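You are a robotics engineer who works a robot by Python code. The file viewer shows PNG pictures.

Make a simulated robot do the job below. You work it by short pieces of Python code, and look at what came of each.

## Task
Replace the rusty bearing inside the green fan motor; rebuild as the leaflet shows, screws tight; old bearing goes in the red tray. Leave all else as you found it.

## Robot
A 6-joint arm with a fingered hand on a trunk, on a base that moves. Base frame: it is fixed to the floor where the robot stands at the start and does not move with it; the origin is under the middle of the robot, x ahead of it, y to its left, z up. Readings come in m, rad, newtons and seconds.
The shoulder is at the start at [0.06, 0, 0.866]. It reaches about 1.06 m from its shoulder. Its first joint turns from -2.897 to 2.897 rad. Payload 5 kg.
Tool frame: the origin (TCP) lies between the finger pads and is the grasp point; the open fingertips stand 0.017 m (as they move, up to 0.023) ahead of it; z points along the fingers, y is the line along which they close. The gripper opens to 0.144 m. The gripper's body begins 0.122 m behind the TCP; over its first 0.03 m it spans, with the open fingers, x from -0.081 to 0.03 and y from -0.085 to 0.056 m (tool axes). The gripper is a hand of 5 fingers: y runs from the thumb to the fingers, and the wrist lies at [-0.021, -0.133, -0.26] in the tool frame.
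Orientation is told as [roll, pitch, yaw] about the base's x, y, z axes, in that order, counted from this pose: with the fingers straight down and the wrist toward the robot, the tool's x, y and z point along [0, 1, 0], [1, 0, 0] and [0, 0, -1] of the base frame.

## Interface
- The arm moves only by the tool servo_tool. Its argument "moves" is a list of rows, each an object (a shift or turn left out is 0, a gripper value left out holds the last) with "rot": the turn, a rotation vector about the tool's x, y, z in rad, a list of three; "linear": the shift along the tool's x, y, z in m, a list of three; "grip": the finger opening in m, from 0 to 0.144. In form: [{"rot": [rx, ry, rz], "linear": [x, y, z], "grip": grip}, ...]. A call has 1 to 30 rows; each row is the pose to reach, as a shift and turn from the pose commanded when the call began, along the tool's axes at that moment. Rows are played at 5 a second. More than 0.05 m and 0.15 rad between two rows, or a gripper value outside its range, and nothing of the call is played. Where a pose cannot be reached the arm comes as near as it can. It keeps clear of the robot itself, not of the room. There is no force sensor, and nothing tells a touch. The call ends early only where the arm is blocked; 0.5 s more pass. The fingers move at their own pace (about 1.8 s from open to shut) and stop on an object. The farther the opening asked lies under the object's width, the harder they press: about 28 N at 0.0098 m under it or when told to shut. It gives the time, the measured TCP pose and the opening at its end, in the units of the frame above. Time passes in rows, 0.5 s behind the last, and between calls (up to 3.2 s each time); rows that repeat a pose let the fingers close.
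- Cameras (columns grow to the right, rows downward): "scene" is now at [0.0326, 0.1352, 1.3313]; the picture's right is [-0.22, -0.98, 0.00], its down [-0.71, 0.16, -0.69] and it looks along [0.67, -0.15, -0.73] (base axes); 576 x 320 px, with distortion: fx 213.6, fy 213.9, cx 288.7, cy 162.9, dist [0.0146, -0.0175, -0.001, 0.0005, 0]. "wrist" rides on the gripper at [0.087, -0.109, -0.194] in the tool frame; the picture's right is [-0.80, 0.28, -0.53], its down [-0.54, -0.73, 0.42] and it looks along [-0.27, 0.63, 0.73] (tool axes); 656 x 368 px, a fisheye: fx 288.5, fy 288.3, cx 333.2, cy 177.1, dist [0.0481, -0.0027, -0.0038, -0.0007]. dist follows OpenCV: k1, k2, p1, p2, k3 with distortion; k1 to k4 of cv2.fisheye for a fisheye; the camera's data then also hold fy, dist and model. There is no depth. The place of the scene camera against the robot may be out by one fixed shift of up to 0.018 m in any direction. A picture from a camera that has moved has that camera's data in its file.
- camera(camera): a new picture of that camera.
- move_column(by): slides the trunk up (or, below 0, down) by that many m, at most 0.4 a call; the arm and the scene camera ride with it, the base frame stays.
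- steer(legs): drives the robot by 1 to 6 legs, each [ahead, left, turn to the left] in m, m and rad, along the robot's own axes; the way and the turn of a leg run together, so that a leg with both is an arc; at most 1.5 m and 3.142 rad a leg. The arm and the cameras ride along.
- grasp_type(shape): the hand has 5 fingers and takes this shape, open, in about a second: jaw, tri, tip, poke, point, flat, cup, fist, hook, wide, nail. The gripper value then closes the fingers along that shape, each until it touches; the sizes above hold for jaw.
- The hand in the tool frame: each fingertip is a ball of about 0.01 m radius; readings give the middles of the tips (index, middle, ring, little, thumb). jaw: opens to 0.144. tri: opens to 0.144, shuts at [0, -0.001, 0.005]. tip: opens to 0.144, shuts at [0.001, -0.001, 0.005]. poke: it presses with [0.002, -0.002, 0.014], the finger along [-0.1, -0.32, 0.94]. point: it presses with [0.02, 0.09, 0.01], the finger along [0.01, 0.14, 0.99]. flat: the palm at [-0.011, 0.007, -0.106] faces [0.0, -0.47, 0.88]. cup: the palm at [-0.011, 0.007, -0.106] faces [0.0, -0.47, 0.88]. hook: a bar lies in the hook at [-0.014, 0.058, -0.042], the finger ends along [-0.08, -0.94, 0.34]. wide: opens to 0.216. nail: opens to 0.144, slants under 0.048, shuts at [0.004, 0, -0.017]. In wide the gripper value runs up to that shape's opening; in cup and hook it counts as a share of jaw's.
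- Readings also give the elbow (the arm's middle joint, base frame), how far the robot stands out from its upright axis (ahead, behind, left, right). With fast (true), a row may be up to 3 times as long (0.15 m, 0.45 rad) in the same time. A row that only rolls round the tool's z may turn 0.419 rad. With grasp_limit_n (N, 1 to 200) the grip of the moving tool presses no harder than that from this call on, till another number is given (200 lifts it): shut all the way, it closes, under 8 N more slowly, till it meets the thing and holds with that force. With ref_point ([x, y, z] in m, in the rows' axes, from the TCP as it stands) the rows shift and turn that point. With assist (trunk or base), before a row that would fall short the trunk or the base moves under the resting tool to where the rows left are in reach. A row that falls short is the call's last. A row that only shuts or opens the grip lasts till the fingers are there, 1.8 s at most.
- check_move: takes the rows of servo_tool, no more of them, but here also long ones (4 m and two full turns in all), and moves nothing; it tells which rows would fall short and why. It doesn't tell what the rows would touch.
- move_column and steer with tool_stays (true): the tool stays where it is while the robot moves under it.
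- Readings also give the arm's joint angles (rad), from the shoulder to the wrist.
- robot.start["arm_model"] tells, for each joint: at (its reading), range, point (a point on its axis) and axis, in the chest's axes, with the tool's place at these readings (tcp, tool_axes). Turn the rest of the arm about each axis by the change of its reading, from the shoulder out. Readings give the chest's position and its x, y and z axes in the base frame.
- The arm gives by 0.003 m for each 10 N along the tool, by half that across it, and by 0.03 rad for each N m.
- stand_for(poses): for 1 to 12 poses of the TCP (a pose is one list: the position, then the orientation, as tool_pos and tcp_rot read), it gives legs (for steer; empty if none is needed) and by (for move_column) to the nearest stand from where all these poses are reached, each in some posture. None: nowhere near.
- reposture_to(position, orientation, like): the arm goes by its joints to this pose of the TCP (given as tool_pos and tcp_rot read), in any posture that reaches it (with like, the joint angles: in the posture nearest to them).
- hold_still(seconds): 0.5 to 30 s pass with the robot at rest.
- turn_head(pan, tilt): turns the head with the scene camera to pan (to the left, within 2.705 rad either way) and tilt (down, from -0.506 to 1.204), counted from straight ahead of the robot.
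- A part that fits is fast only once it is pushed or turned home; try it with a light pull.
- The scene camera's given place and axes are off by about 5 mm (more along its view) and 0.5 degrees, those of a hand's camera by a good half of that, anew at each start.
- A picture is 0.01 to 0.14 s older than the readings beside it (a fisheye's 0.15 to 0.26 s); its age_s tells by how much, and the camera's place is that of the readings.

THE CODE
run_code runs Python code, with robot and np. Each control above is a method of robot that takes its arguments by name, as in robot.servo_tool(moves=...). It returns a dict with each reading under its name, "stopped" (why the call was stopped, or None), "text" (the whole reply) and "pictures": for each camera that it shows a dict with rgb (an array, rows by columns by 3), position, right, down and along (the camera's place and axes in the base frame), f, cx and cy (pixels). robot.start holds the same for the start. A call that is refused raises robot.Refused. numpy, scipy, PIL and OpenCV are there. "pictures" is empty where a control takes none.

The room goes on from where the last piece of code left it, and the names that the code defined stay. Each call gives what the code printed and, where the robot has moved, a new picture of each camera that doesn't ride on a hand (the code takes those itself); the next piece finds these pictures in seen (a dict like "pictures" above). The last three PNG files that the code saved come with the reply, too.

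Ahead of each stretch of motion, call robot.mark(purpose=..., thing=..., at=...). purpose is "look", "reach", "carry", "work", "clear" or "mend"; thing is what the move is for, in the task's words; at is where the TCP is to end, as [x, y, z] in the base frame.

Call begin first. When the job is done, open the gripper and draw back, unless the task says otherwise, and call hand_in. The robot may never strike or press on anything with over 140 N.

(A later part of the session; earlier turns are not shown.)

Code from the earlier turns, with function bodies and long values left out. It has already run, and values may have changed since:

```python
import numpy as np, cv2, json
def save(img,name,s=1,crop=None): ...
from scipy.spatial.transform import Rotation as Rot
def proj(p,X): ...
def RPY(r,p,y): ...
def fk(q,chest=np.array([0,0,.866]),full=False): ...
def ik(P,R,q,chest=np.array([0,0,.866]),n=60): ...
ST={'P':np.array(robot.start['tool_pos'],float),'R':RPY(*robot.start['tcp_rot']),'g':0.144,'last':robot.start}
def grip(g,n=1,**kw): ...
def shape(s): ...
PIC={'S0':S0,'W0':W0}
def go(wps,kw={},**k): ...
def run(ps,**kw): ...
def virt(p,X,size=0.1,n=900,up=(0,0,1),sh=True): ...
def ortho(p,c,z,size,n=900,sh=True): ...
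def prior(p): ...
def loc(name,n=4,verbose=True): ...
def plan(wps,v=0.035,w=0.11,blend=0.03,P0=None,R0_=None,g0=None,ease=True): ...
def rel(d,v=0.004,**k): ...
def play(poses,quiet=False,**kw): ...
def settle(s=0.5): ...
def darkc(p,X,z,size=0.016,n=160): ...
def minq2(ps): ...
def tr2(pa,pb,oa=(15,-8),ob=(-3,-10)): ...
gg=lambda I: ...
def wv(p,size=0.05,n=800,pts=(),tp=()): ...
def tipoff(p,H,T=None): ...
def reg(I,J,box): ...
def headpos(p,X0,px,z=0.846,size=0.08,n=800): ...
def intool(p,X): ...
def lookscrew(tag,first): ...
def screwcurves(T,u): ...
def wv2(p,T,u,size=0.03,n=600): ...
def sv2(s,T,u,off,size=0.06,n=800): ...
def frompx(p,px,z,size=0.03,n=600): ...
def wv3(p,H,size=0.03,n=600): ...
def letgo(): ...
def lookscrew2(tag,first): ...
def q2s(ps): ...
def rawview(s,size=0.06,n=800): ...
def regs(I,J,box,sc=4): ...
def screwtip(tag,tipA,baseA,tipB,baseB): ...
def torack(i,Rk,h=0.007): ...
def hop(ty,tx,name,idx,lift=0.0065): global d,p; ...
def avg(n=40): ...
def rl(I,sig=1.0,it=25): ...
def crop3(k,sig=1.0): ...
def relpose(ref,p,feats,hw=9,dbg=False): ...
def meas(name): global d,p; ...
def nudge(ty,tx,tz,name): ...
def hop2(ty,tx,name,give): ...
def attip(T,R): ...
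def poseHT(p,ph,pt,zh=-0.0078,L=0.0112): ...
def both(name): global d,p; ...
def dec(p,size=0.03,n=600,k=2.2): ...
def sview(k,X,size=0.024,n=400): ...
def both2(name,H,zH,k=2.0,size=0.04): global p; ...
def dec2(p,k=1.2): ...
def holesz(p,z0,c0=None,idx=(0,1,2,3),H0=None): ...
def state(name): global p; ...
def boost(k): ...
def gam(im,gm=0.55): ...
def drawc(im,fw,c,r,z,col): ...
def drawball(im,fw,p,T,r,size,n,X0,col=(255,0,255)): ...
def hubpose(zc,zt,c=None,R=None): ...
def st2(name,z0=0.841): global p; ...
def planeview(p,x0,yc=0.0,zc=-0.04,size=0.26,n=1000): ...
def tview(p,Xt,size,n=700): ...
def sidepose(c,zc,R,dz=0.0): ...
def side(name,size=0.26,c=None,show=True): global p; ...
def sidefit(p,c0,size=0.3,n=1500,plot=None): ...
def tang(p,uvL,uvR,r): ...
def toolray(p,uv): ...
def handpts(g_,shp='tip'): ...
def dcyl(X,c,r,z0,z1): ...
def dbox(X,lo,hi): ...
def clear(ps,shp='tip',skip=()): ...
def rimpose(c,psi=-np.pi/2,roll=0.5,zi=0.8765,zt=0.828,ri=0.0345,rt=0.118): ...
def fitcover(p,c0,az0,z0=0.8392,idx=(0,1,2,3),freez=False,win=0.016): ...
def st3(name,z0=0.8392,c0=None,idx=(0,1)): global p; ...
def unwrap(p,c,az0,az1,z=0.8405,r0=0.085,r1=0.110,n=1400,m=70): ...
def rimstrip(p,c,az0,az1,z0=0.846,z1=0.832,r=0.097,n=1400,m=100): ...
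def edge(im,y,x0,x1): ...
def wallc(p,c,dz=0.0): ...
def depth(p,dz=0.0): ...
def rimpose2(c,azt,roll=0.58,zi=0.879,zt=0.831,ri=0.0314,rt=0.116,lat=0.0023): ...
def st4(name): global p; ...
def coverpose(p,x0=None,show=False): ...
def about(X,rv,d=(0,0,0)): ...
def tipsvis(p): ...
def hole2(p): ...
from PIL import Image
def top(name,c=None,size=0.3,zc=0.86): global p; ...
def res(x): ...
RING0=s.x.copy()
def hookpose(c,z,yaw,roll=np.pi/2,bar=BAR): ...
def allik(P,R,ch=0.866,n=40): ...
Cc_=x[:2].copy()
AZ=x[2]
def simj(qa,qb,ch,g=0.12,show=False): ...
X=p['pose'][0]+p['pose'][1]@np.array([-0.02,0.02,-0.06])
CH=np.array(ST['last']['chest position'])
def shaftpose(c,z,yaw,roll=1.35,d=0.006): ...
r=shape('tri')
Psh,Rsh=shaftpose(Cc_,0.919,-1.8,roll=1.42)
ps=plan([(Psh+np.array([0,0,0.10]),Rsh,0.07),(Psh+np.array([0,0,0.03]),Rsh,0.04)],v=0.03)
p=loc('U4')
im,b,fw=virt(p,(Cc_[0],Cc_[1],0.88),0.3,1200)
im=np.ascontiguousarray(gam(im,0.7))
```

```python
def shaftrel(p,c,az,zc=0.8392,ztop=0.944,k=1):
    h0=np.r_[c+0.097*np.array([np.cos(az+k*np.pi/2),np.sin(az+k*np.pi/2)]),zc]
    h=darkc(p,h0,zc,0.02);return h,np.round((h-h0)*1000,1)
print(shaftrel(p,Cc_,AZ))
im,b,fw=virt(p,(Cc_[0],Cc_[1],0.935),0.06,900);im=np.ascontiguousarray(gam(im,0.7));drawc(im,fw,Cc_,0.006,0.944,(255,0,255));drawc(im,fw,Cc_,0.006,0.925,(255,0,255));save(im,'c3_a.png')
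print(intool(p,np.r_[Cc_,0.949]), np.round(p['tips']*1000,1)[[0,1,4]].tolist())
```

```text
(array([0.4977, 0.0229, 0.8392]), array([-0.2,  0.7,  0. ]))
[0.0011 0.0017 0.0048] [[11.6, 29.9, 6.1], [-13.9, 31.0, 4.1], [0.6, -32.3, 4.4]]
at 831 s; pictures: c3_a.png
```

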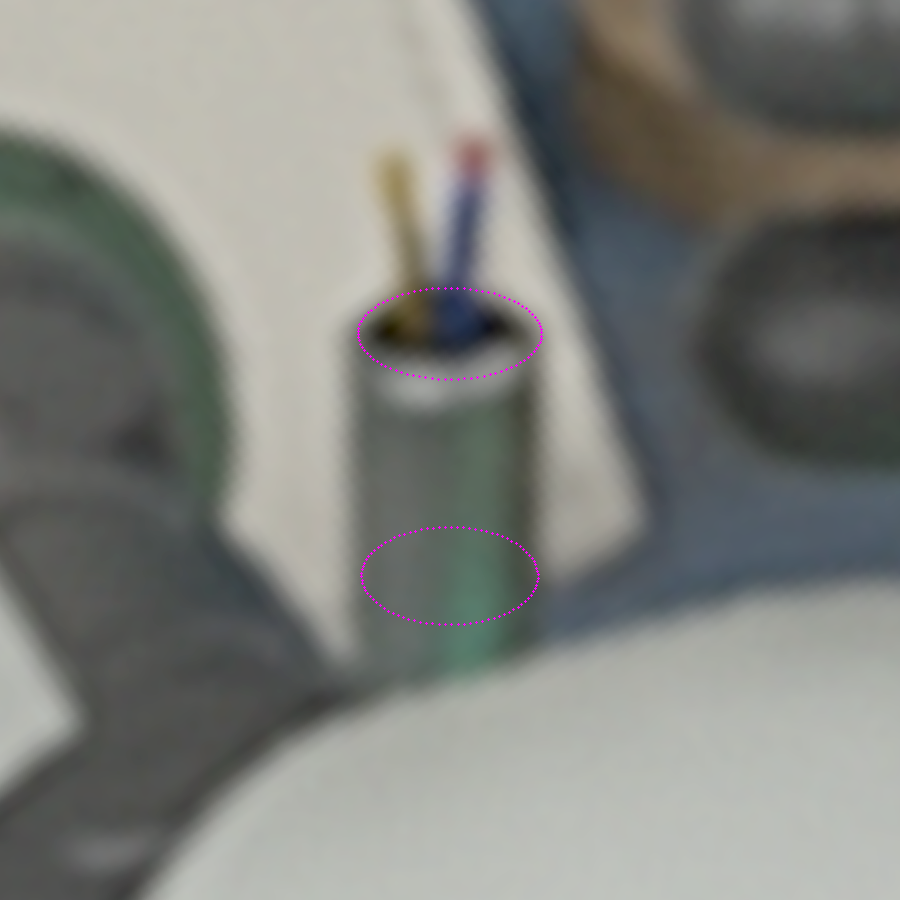

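```python
Psh=Psh+Rsh@np.array([0,0.0024,-0.0006])+np.array([0,0,0.001])
go([(Psh,Rsh,0.022)],v=0.015)
grip(0.0,1,grasp_limit_n=9)
def sv_(name,c=None,show=True):
    global p
    settle();p=loc(name,verbose=False);c=Cc_ if c is None else c
    print(name,'t',ST['last']['t'],'give',np.round((p['pose'][0]-ST['P'])*1000,1),'fk',np.round((prior(p)[0]-ST['P'])*1000,1),'rot',np.round(Rot.from_matrix(p['pose'][1]@ST['R'].T).as_rotvec()*1000,1),'w',ST['last']['gripper_width'],'tool',np.round(p['tips'][[0,1,4]]*1000,1).tolist(),'z',np.round(p['pose'][0][2],4))
    im,b,fw=virt(p,(c[0],c[1],0.88),0.3,1200);im=np.ascontiguousarray(gam(im,0.7))
    if show: drawc(im,fw,c,0.006,0.944,(255,0,255));drawc(im,fw,c,0.1074,0.8392,(0,255,255))
    return im
a=sv_('U5');save(a,'c3_a.png');print(shaftrel(p,Cc_,AZ),np.round(intool(p,np.r_[Cc_,p['pose'][0][2]])*1000,1))
```

```text
t 832.6 pos [0.5773, -0.0237, 0.9212] rot [1.418, 0.0, -1.797] w 0.0214 | err mm [0.3 0.3 0.2] mrad [0. 2. 3.] stopped None
t 833.7 pos [0.5772, -0.0239, 0.9219] rot [1.418, 0.0, -1.797] w 0.0062 | err mm [0.2 0.1 0.9] mrad [0. 2. 3.] stopped None
U5 t 834.2 give [ 1.6  0.1 -0.7] fk [ 1.  -0.3 -0. ] rot [2.2 1.9 4. ] w 0.0061 tool [[12.8, 9.7, 6.1], [-12.2, 10.2, 5.7], [0.0, -20.2, 4.1]] z 0.9203
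(array([0.4977, 0.0229, 0.8392]), array([-0.1,  0.7,  0. ])) [ 0.8 -2.9  4.9]
at 834 s; pictures: scene, c3_a.png
```

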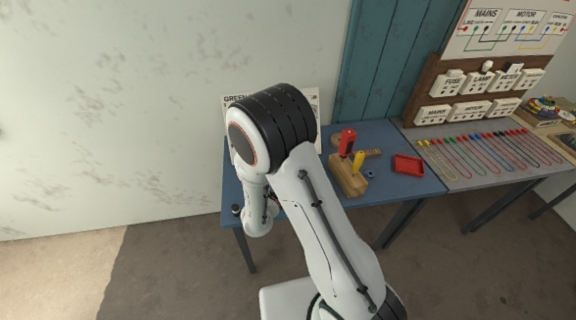

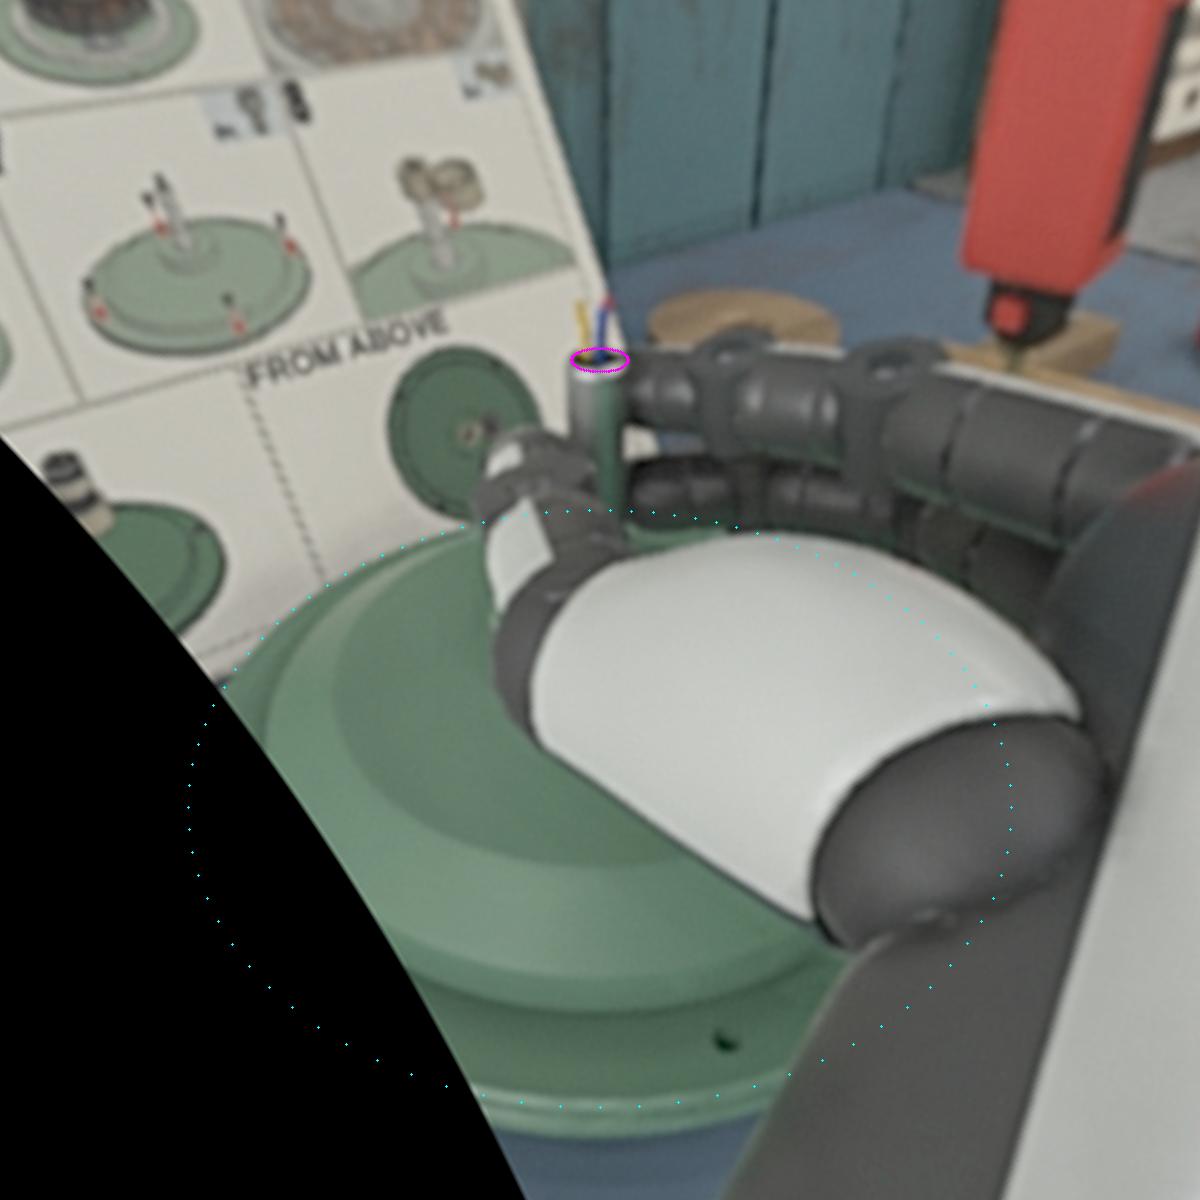

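```python
R2=RPY(1.48,0,-1.8);Xs=ST['P']+ST['R']@np.array([0,-0.004,0.005])
P2=Xs-R2@np.array([0,-0.001,0.0055])
go([(P2,R2,0.0)],v=0.004,w=0.04)
a=sv_('U6');print(np.round(intool(p,np.r_[Cc_,p['pose'][0][2]])*1000,1))
robot.mark(purpose='work',thing='stator shaft with the cover',at=list(P2+[0,0,0.015]))
grip(0.0,1,grasp_limit_n=200)
a=sv_('U7');save(a,'c3_a.png');print(shaftrel(p,Cc_,AZ),np.round(intool(p,np.r_[Cc_,p['pose'][0][2]])*1000,1))
```

```text
t 835.5 pos [0.5743, -0.0222, 0.9208] rot [1.478, 0.001, -1.799] w 0.0037 | err mm [-2.8 -1.3  0.1] mrad [1. 2. 1.] stopped None
U6 t 836.2 give [ 0.9 -0.3 -0.9] fk [ 0.3 -0.2  0. ] rot [2.1 2.7 2.3] w 0.0041 tool [[11.6, 4.3, 3.6], [-12.8, 7.0, 4.3], [0.2, -9.7, 2.1]] z 0.9199
[ 0.6 -0.4  6.1]
t 836.8 pos [0.5766, -0.0215, 0.9215] rot [1.478, 0.001, -1.798] w 0.0041 | err mm [-0.5 -0.6  0.8] mrad [1. 2. 2.] stopped None
U7 t 837.3 give [ 1.6 -0.1 -0.8] fk [ 0.7 -0.1 -0. ] rot [2.  3.1 3. ] w 0.0041 tool [[11.6, 4.3, 3.6], [-12.8, 7.0, 4.3], [0.2, -9.7, 2.1]] z 0.9199
(array([0.5047, 0.0234, 0.8392]), array([6.9, 1.2, 0. ])) [ 0.5 -0.1  5.4]
at 837 s; pictures: scene, c3_a.png
```

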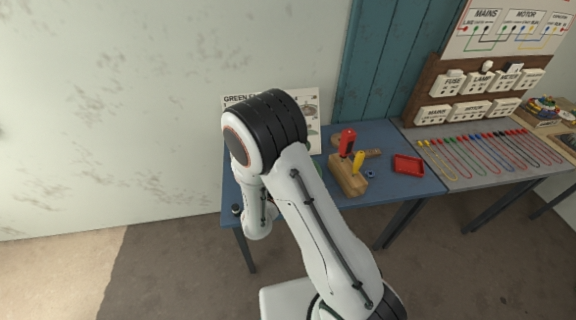

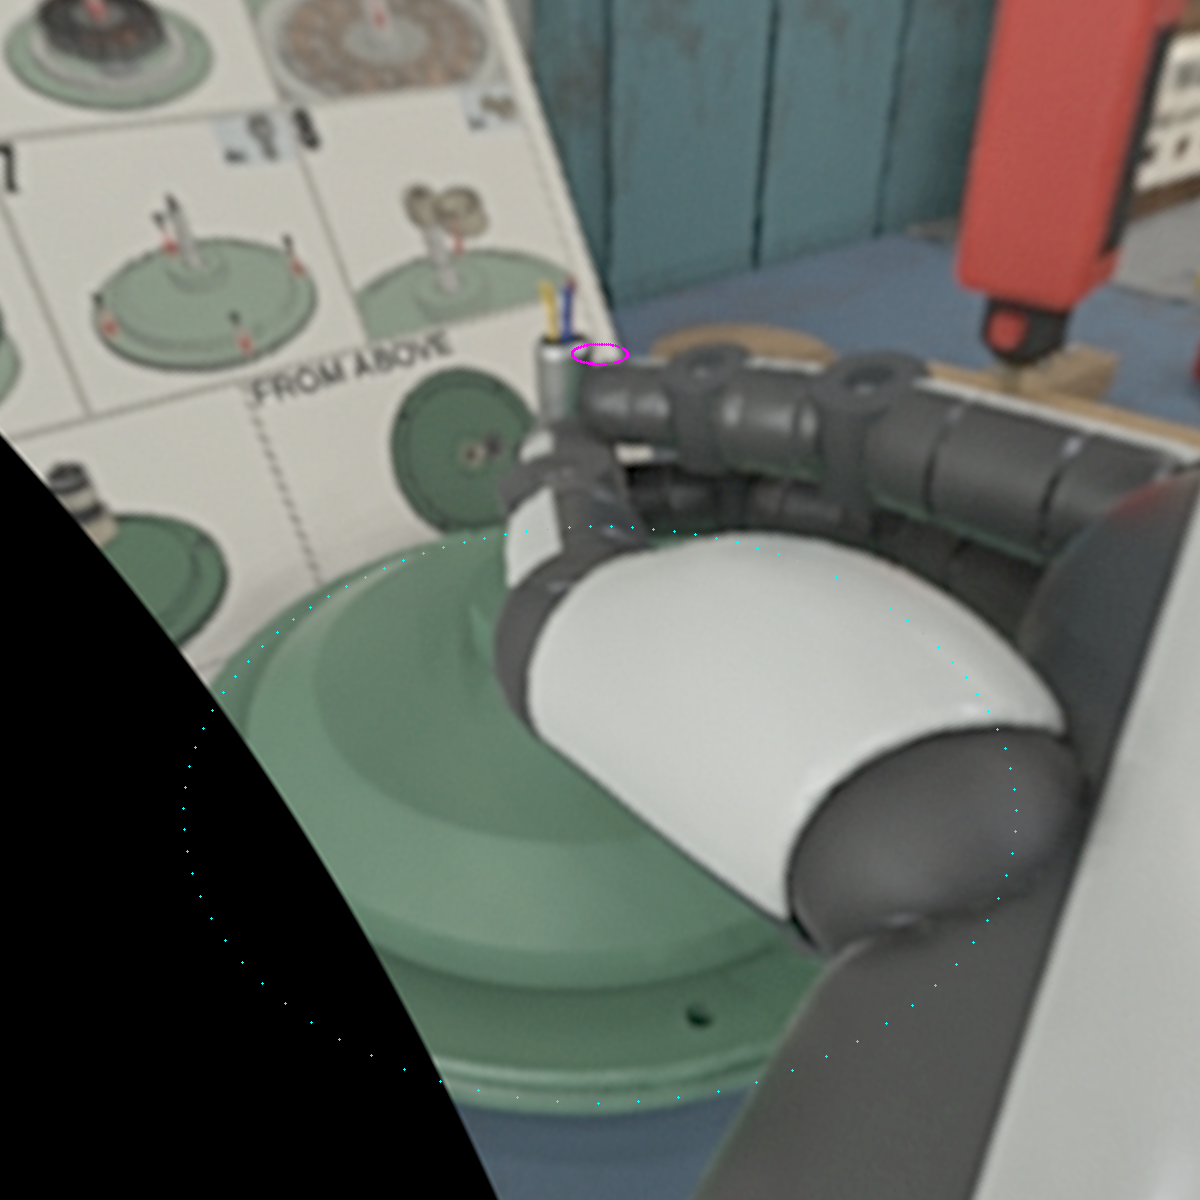

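```python
def holecrop(n,c,az,k,size=0.02):
    q=PIC[n];h0=np.r_[np.array(c)+0.097*np.array([np.cos(az+k*np.pi/2),np.sin(az+k*np.pi/2)]),0.8392]
    try: h=darkc(q,h0,0.8392,0.024)
    except Exception: h=h0
    if not np.all(np.isfinite(h)): h=h0
    im,b=ortho(q,h[:2],0.8392,size,300,sh=False);v=h-q['position'];ang=np.degrees(np.arctan2(np.linalg.norm(v[:2]),-v[2]))
    im=np.ascontiguousarray(gam(im,0.6));cv2.putText(im,'%s k%d %.0f'%(n,k,ang),(5,20),0,0.6,(255,255,0),1);print(n,k,round(ang),q['rgb'][tuple(np.round(proj(q,h)[0][::-1]).astype(int))]);return im
rows=[]
rows.append([holecrop('H1',(0.5535,0.0203),np.radians(31.7),k) for k in range(4)])
rows.append([holecrop('T1',(0.582,-0.0124),1.098,k) for k in range(4)])
rows.append([holecrop('T5',(0.5841,-0.0222),1.0956,k) for k in range(4)])
rows.append([holecrop('H9',(0.5535,0.0203),np.radians(31.7),1),holecrop('T2',(0.582,-0.0124),1.098,1),holecrop('T3',(0.582,-0.0124),1.098,1),holecrop('T4',(0.5841,-0.0222),1.0956,1)])
save(np.vstack([np.hstack(r_) for r_ in rows]),'c3_a.png')
```

```text
H1 0 29 [37 57 43]
H1 1 10 [30 46 42]
H1 2 20 [39 60 49]
H1 3 33 [25 43 31]
T1 0 24 [26 43 33]
T1 1 7 [36 53 48]
T1 2 27 [23 38 26]
T1 3 33 [32 52 38]
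T5 0 20 [25 40 32]
T5 1 2 [42 59 55]
T5 2 22 [27 41 31]
T5 3 28 [24 39 28]
H9 1 16 [11 25 20]
T2 1 9 [36 51 51]
T3 1 9 [35 50 49]
T4 1 11 [24 42 34]
at 837 s; pictures: c3_a.png
```

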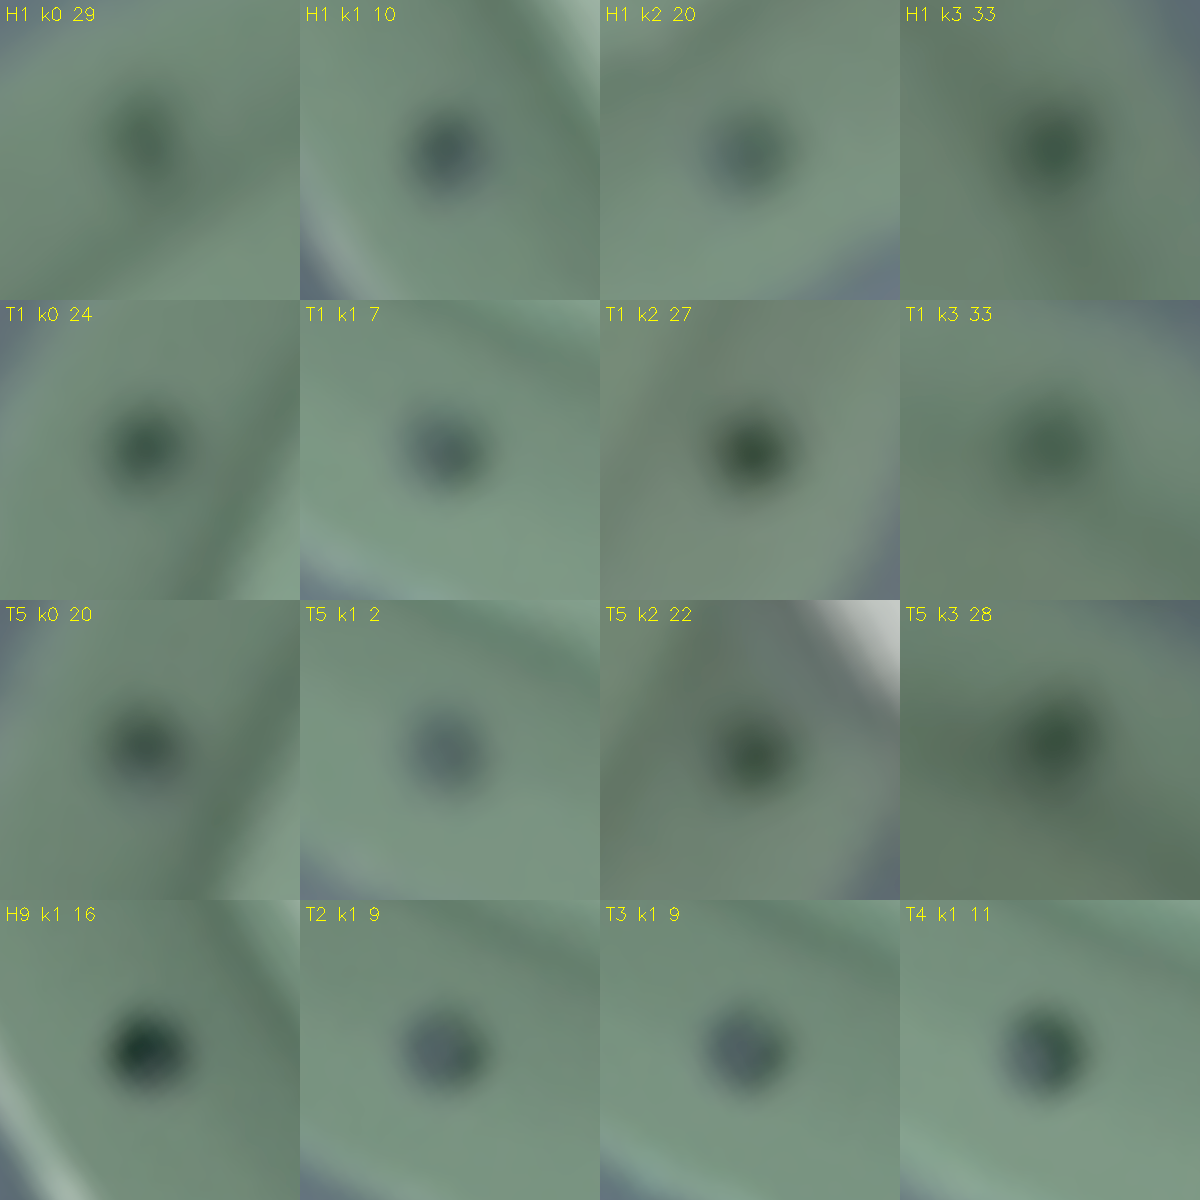

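```python
Cc_=np.array([0.591,-0.0217])
Pup=ST['P']+np.array([0.02,0,0.16]);q1,e,sv=ik(Pup,ST['R'],np.array(ST['last']['joint angles']),CH,n=200)
Rn=RPY(0.13,0,0.1);Pn=np.array([0.585,-0.022,1.08]);q2,e,sv=ik(Pn,Rn,[0.15,-0.1,0,1.9,0,0.9,-0.5],CH,n=200);print(np.round(q1,2),np.round(q2,2),e)
pp=simj(q1,q2,CH,g=0.06,show=True)
```

```text
[-0.5   0.18  0.    2.39  1.95 -1.68  1.46] [ 0.22 -0.1   0.    1.98  0.23  0.84 -0.76] 9.983297220646119e-08
0.0 [ 0.6  -0.02  1.08] [ 0.97 -0.23 -0.09] [0.42 0.11 1.08]
0.06 [ 0.62 -0.02  1.07] [ 0.97 -0.16 -0.16] [0.44 0.11 1.09]
0.12 [ 0.65 -0.01  1.07] [ 0.97 -0.08 -0.23] [0.45 0.1  1.1 ]
0.19 [0.67 0.   1.07] [ 0.96  0.01 -0.29] [0.47 0.09 1.11]
0.25 [0.69 0.01 1.07] [ 0.93  0.1  -0.35] [0.48 0.08 1.12]
0.31 [0.71 0.03 1.07] [ 0.89  0.19 -0.41] [0.49 0.07 1.13]
0.38 [0.72 0.04 1.07] [ 0.84  0.28 -0.47] [0.51 0.06 1.14]
0.44 [0.72 0.05 1.07] [ 0.77  0.34 -0.53] [0.51 0.05 1.16]
0.5 [0.72 0.06 1.08] [ 0.7  0.4 -0.6] [0.52 0.04 1.17]
0.56 [0.72 0.06 1.08] [ 0.61  0.43 -0.66] [0.53 0.03 1.18]
0.62 [0.71 0.06 1.08] [ 0.52  0.44 -0.73] [0.53 0.02 1.2 ]
0.69 [0.7  0.06 1.08] [ 0.43  0.43 -0.79] [0.53 0.   1.21]
0.75 [0.69 0.05 1.08] [ 0.34  0.4  -0.85] [ 0.53 -0.01  1.23]
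0.81 [0.66 0.04 1.08] [ 0.25  0.35 -0.91] [ 0.52 -0.03  1.24]
0.88 [0.64 0.02 1.08] [ 0.16  0.28 -0.95] [ 0.52 -0.04  1.25]
0.94 [0.61 0.   1.08] [ 0.07  0.21 -0.98] [ 0.51 -0.06  1.27]
1.0 [ 0.58 -0.02  1.08] [-0.01  0.13 -0.99] [ 0.5  -0.08  1.28]
leaf 35 mm@3 [-21, -133, -260]
at 837 s; pictures: none, as the robot has not moved
```

```python
robot.mark(purpose='reach',thing='hub of the top cover',at=[0.591,-0.022,0.87])
go([(ST['P']+np.array([-0.004,0,0.02]),ST['R'],0.04),(Pup,ST['R'],0.06)],v=0.04)
r=robot.reposture_to(position=[float(v) for v in Pn],orientation=[0.13,0.0,0.1],like=[float(v) for v in q2]);ST['last']=r;ST['P']=Pn.copy();ST['R']=Rn.copy();print(r['joint angles'])
r=shape('nail');ST['last']=r;ST['g']=0.144
ps=plan([(np.array([0.591,-0.0217,0.99])+Rn@np.array([0,0,-0.0]),Rn,0.07)],v=0.035);run(ps)
settle();p=loc('V1');x,f=fitcover(p,Cc_,AZ,idx=(0,1,2,3),win=0.022);print(x,np.degrees(x[2]),f)
Image.fromarray(p['rgb']).resize((1312,736),Image.LANCZOS).save('c3_w.png');print(np.round(p['tips']*1000,1).tolist())
```

```text
t 839.2 pos [0.597, -0.0203, 1.0797] rot [1.478, 0.003, -1.798] w 0.0595 | err mm [-0.1  0.6 -1. ] mrad [3. 1. 2.] stopped None
[0.222, -0.101, 0.0, 1.974, 0.23, 0.838, -0.75]
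t 846.0 pos [0.5849, -0.0218, 1.0812] rot [0.13, -0.002, 0.096] w 0.139 | err mm [-0.1  0.2  1.2] mrad [ 0. -2. -4.] stopped None
[[-0.0001, 0.0816, 0.0041], [-0.0133, -0.0042, -0.0602], [-0.0344, -0.0097, -0.078], [-0.0515, -0.0118, -0.0882], [0.0005, -0.082, 0.0033]]
t 847.5 pos [0.5905, -0.0215, 0.9893] rot [0.13, -0.002, 0.096] w 0.0716 | err mm [-0.5  0.2 -0.7] mrad [ 0. -2. -4.] stopped None
V1 30 pose [ 0.5912 -0.0217  0.9884] [ 0.1298 -0.0021  0.0954] vs cmd [ 0.2 -0.  -1.6] [-0.  -2.2 -4.6]
[ 0.5914 -0.0209  1.0982  0.8392] 62.924856407053795 [-0.2 -0.2  0.   0.2 -0.1 -0.   0.3 -0.  -0. ]
[[0.2, 45.0, 4.2], [-11.9, -4.8, -66.9], [-34.7, -9.5, -77.8], [-50.4, -11.2, -88.2], [-0.9, -47.4, 2.7]]
at 848 s; pictures: scene, c3_w.png
```

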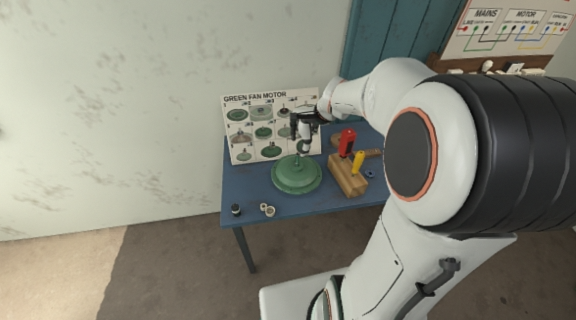

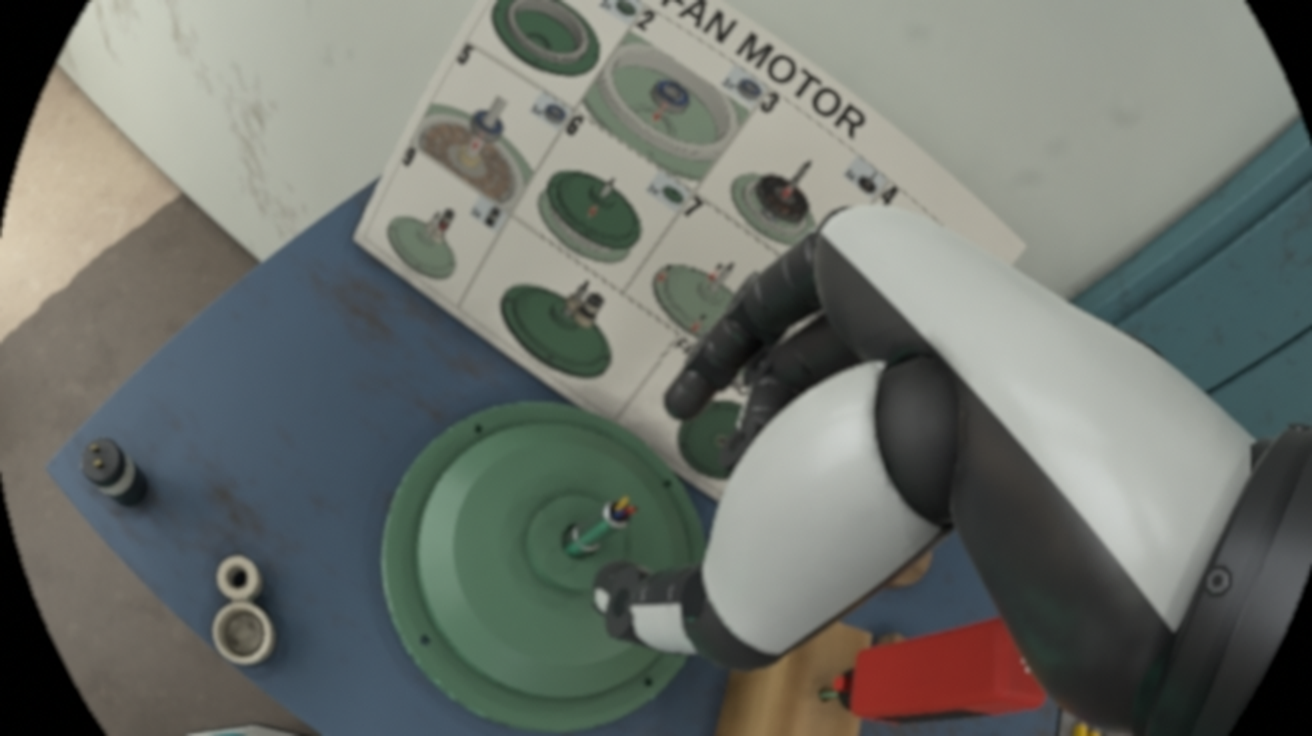

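```python
Cc_=x[:2].copy();AZ=x[2]
Pk=np.r_[Cc_,0.8804]-Rn@np.array([0.0018,-0.0010,-0.013])+np.array([0,0,0.001])
go([(Pk+[0,0,0.03],Rn,0.064),(Pk+[0,0,0.004],Rn,0.058,0.012)],v=0.03)
a=top('V2',size=0.14,zc=0.875);save(a,'c3_a.png')
```

```text
t 850.1 pos [0.5923, -0.0201, 0.872] rot [0.128, 0.001, 0.097] w 0.0577 | err mm [-0.1  0.8 -0.3] mrad [-2.  1. -3.] stopped None
V2 give [ 0.8  0.4 -0.3] rot [ 0.1  1.1 -3.9] tips [[632.3, -17.9, 879.0], [554.0, -24.4, 880.7]] w 0.0583 tool [[-0.2, 39.2, -7.1], [1.0, -39.4, -8.6]]
at 851 s; pictures: scene, c3_a.png
```

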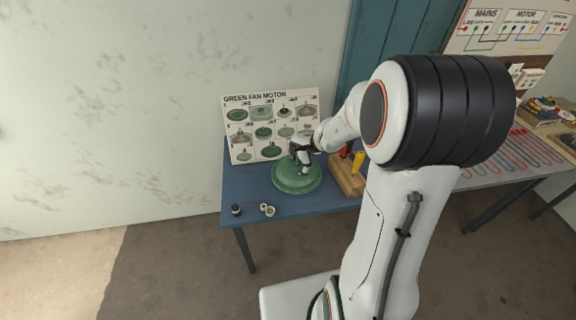

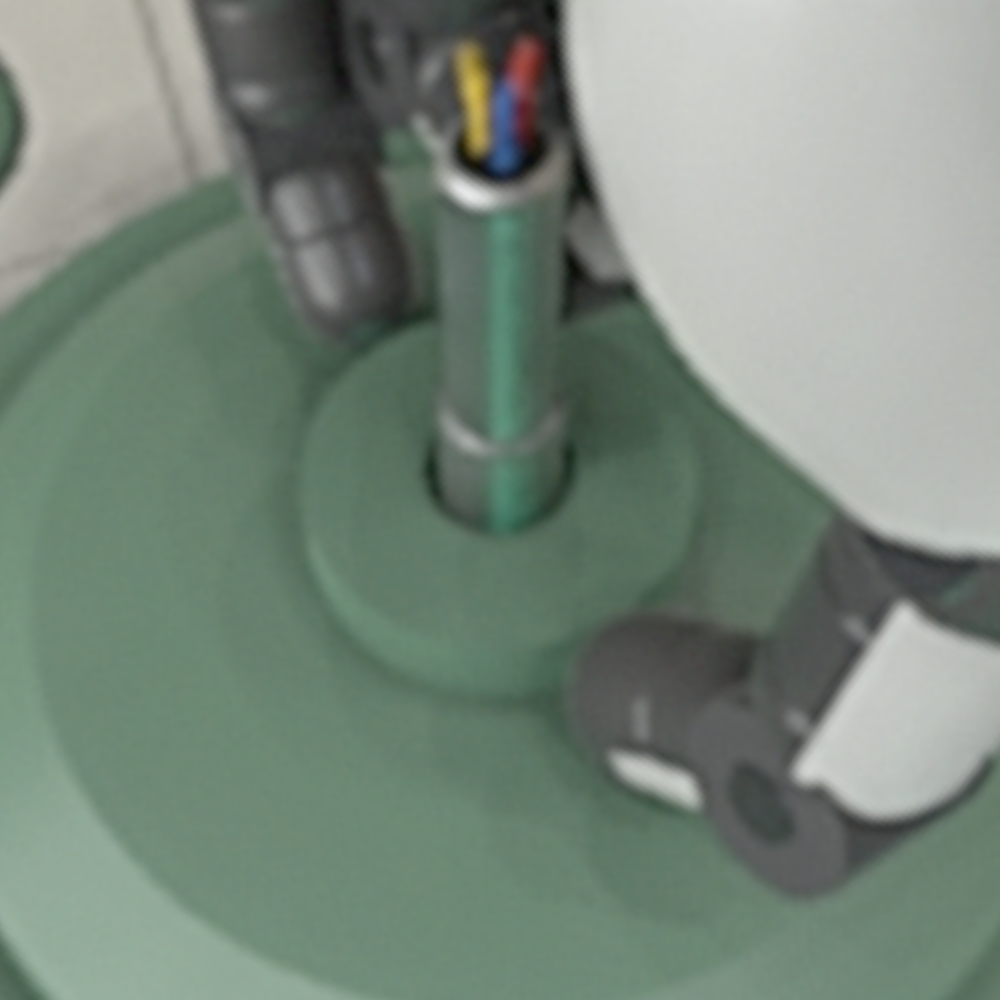

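```python
robot.mark(purpose='work',thing='top cover of the fan motor',at=list(Pk+[0,0,0.02]))
Pk2=ST['P']+np.array([-0.0015,0,-0.005])
play([(ST['P']+(Pk2-ST['P'])*0.4,Rn,0.054),(ST['P']+(Pk2-ST['P'])*0.85,Rn,0.050),(Pk2,Rn,0.046),(Pk2,Rn,0.034)],grasp_limit_n=200)
a=top('V3',size=0.14,zc=0.875);save(a,'c3_a.png');print(fitcover(p,Cc_,AZ,z0=0.84,idx=(0,1,2),freez=True))
```

```text
t 852.2 pos [0.5908, -0.0204, 0.8685] rot [0.131, -0.002, 0.092] w 0.0541 | err mm [-0.1  0.5  1.2] mrad [ 1. -2. -8.] stopped None
V3 give [0.9 0.7 0.9] rot [ 0.4  1.1 -6.1] tips [[624.4, -18.3, 878.2], [557.0, -24.3, 880.5]] w 0.0541 tool [[0.2, 32.6, -10.1], [0.8, -35.1, -12.3]]
(array([ 0.5921, -0.0207,  1.1061,  0.8399]), array([-0.2, -0.3,  0.4,  0. , -0.3,  0.2,  0. ]))
at 853 s; pictures: scene, c3_a.png
```

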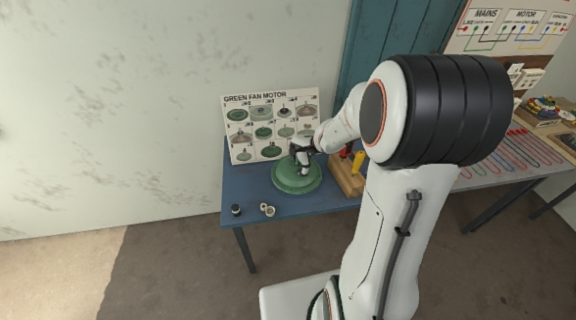

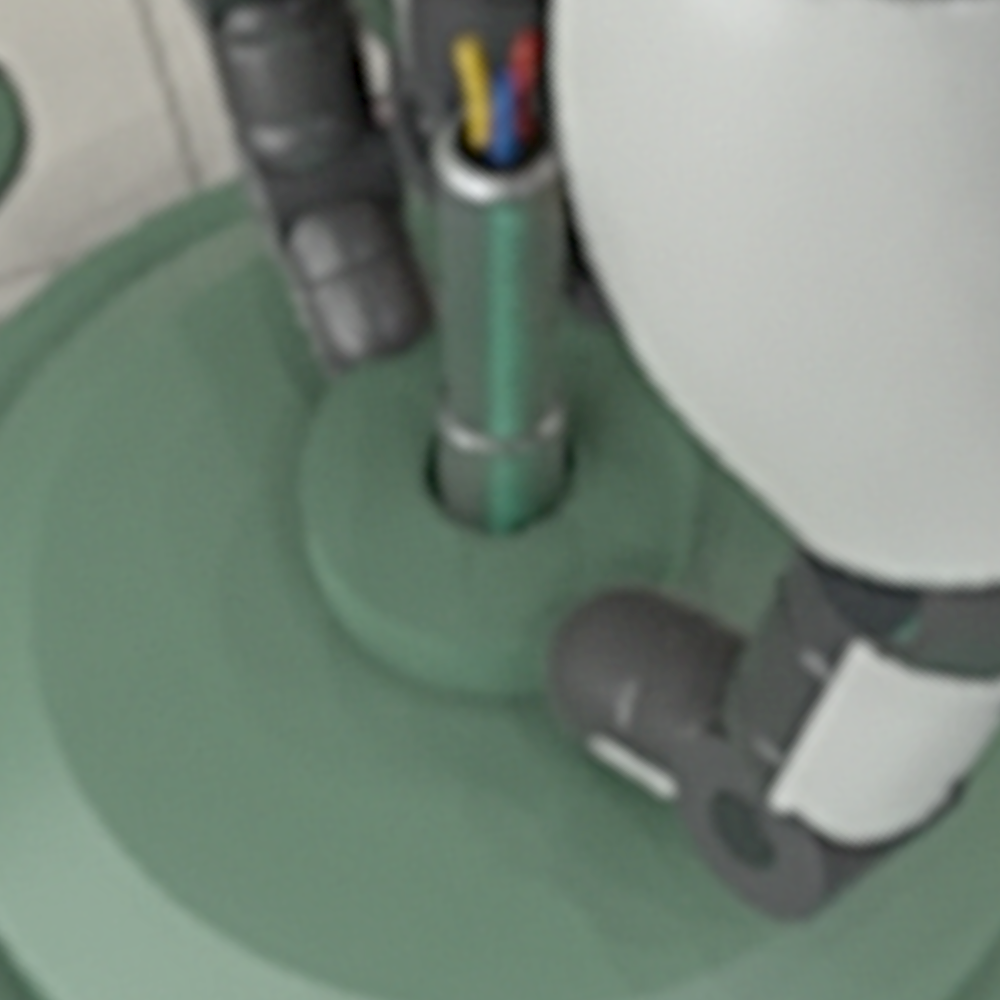

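```python
def cov(z0=0.84,idx=(0,1,2)):
    x,f=fitcover(p,Cc_,AZ,z0=z0,idx=idx,freez=True);print('   cover',np.round(x[:2],4),round(np.degrees(x[2]),1),'z',round(x[3],4),f);return x
rel([0,0,0.0035],v=0.002)
a=top('V4',size=0.14,zc=0.875);save(a,'c3_a.png');cov()
```

```text
t 853.9 pos [0.5909, -0.0211, 0.8698] rot [0.131, 0.003, 0.103] w 0.0385 | err mm [ 0.  -0.2 -1. ] mrad [1. 3. 3.] stopped None
V4 give [ 0.3  0.1 -1.7] rot [0.9 4.4 0.9] tips [[619.7, -17.7, 882.6], [557.7, -24.4, 882.6]] w 0.0519 tool [[2.1, 28.7, -13.5], [1.6, -33.7, -13.3]]
   cover [ 0.5921 -0.0204] 66.3 z 0.8384 [-1.   1.  -0.1 -1.3  1.1  0.6  0. ]
at 854 s; pictures: scene, c3_a.png
```

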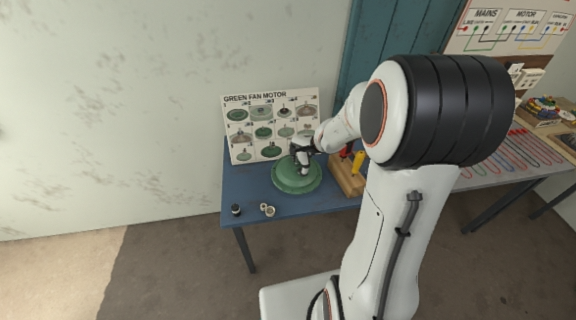

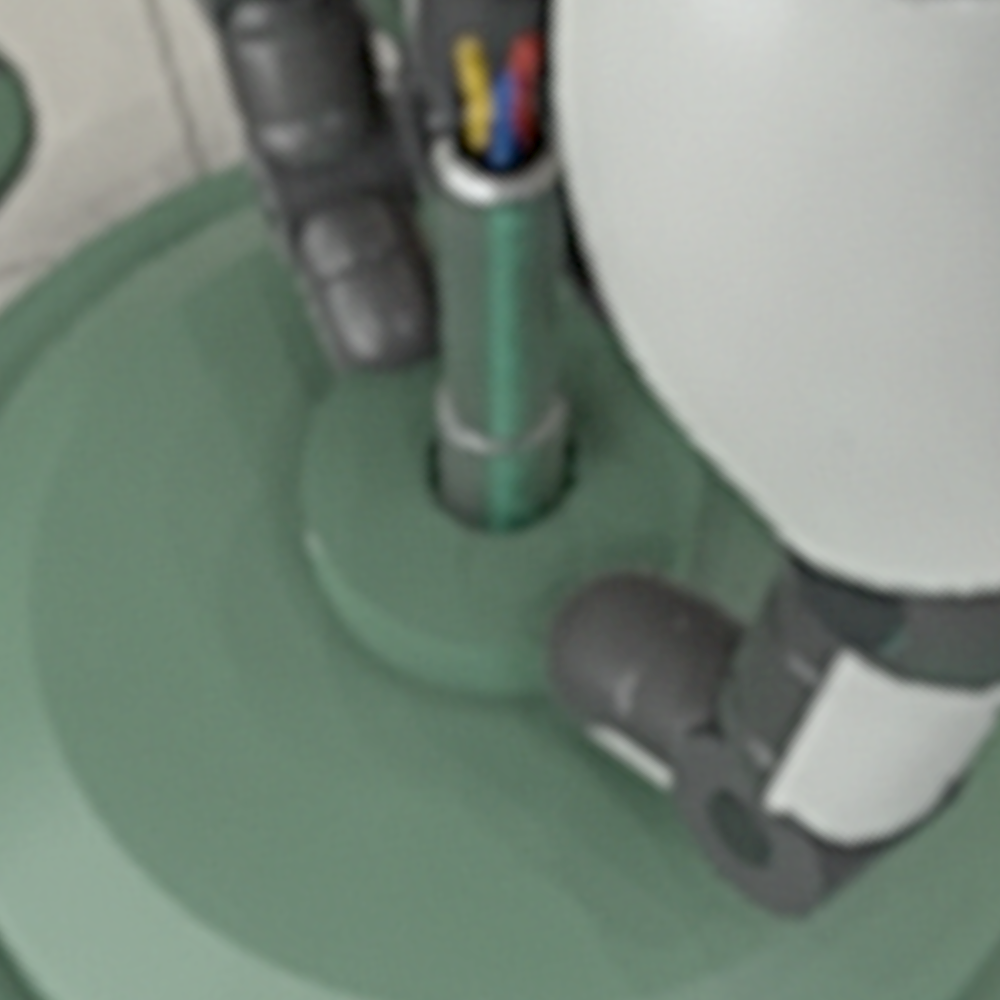

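```python
ims=[]
for n in ('V3','V4'):
    im,b=ortho(PIC[n],Cc_,0.8392,0.28,800);ims.append(np.ascontiguousarray(gam(im,0.65)))
    cv2.circle(ims[-1],(400,400),int(0.1074/0.28*800),(0,255,255),1)
save(np.hstack(ims),'c3_a.png')
for n in ('V3','V4'):
    q=PIC[n];print(n,[np.round(darkc(q,np.r_[Cc_+0.097*np.array([np.cos(1.13+k*np.pi/2),np.sin(1.13+k*np.pi/2)]),0.8399],0.8399,0.024)[:2]*1000,1).tolist() for k in (0,1,2)],np.round(q['position'],3))
save(np.hstack([gam(virt(PIC[n],(0.50,0.02,0.836),0.07,700)[0],0.6) for n in ('V3','V4')]),'c3_b.png')
```

```text
V3 [[635.3, 65.6], [505.3, 23.0], [547.7, -107.9]] [0.48  0.032 1.07 ]
V4 [[631.7, 68.0], [502.3, 18.1], [554.6, -109.0]] [0.48  0.03  1.072]
at 854 s; pictures: c3_a.png, c3_b.png
```

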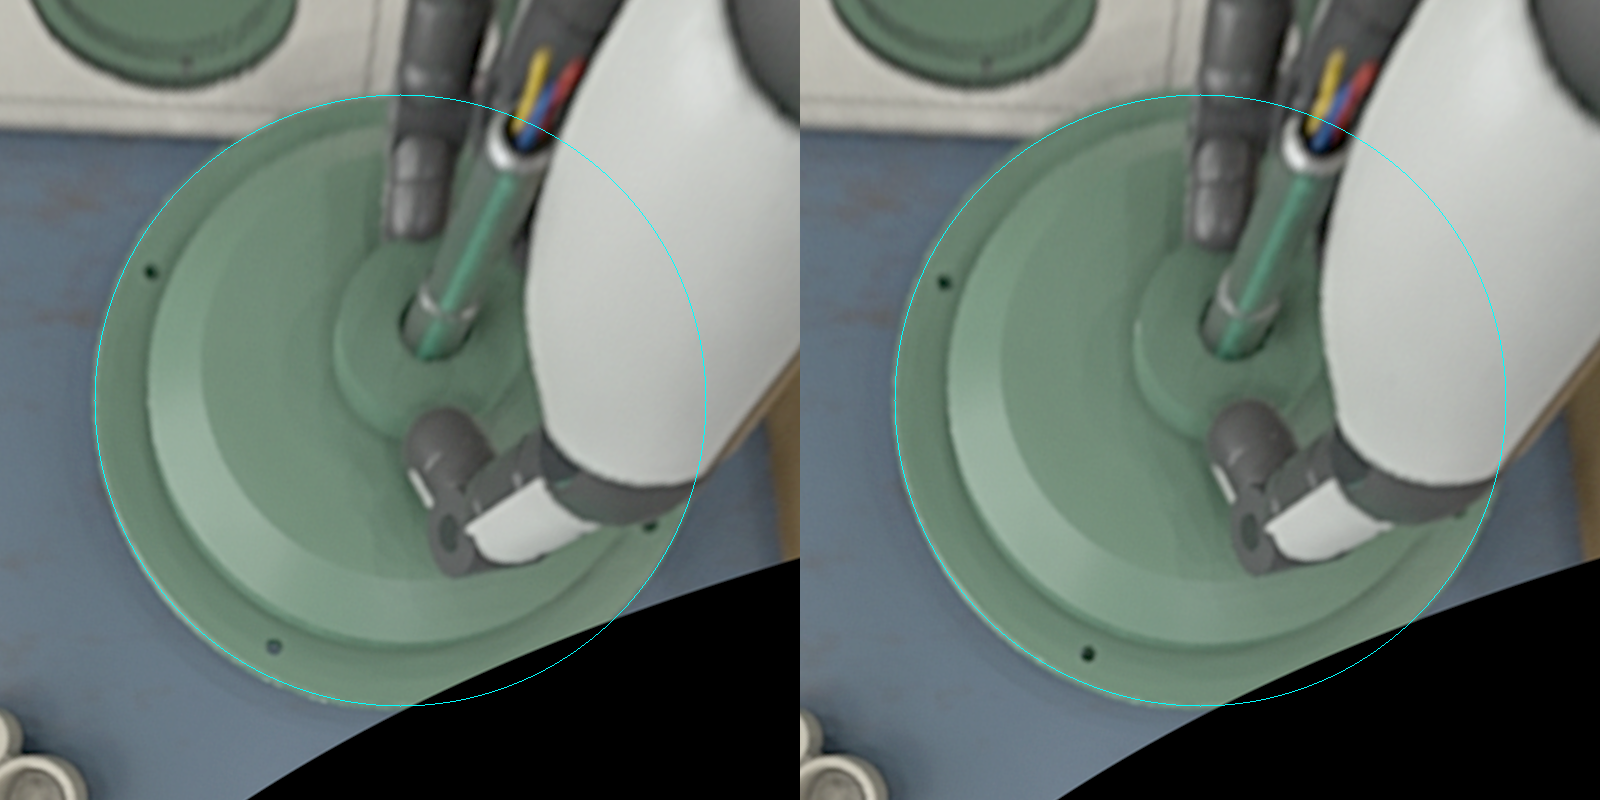

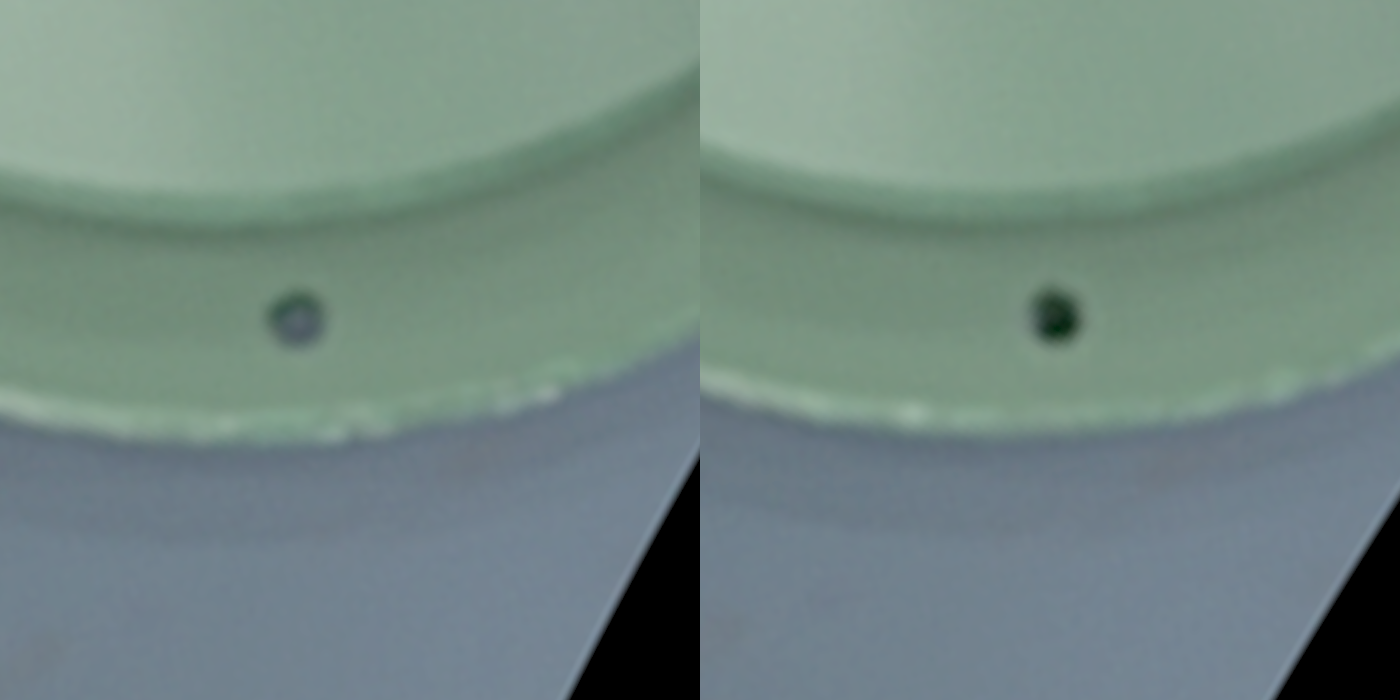

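```python
AZ=np.radians(66.3)
rel([0,0,0.004],v=0.002)
a=top('V5',size=0.3,zc=0.86);save(a,'c3_a.png');cov(0.843,(0,1,2))
print([np.round(darkc(p,np.r_[Cc_+0.097*np.array([np.cos(AZ+k*np.pi/2),np.sin(AZ+k*np.pi/2)]),0.8399],0.8399,0.024)[:2]*1000,1).tolist() for k in (0,1,2)])
```

```text
t 855.4 pos [0.5892, -0.0202, 0.873] rot [0.131, 0.003, 0.103] w 0.042 | err mm [-1.7  0.7 -1.8] mrad [1. 3. 3.] stopped None
V5 give [-0.4 -0.2 -2.7] rot [1.  4.5 0.9] tips [[618.1, -17.5, 888.5], [557.1, -26.0, 887.5]] w 0.042 tool [[3.0, 27.7, -16.3], [0.6, -33.8, -15.3]]
Traceback (most recent call last):
  File "code394", line 3, in <module>
    a=top('V5',size=0.3,zc=0.86);save(a,'c3_a.png');cov(0.843,(0,1,2))
                                                    ~~~^^^^^^^^^^^^^^^
  File "code392", line 2, in cov
    x,f=fitcover(p,Cc_,AZ,z0=z0,idx=idx,freez=True);print('   cover',np.round(x[:2],4),round(np.degrees(x[2]),1),'z',round(x[3],4),f);return x
        ~~~~~~~~^^^^^^^^^^^^^^^^^^^^^^^^^^^^^^^^^^^
  File "code317", line 6, in fitcover
    s_=least_squares(lambda d:np.r_[(proj(p,H(d[:2],d[2],d[3]))-uv).ravel(),0 if freez else (d[3]-z0)*1e4],np.r_[c0,az0,z0],x_scale=[1e-3,1e-3,1e-2,1e-3])
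ValueError: Residuals are not finite in the initial point.
at 856 s; pictures: scene, c3_a.png
```

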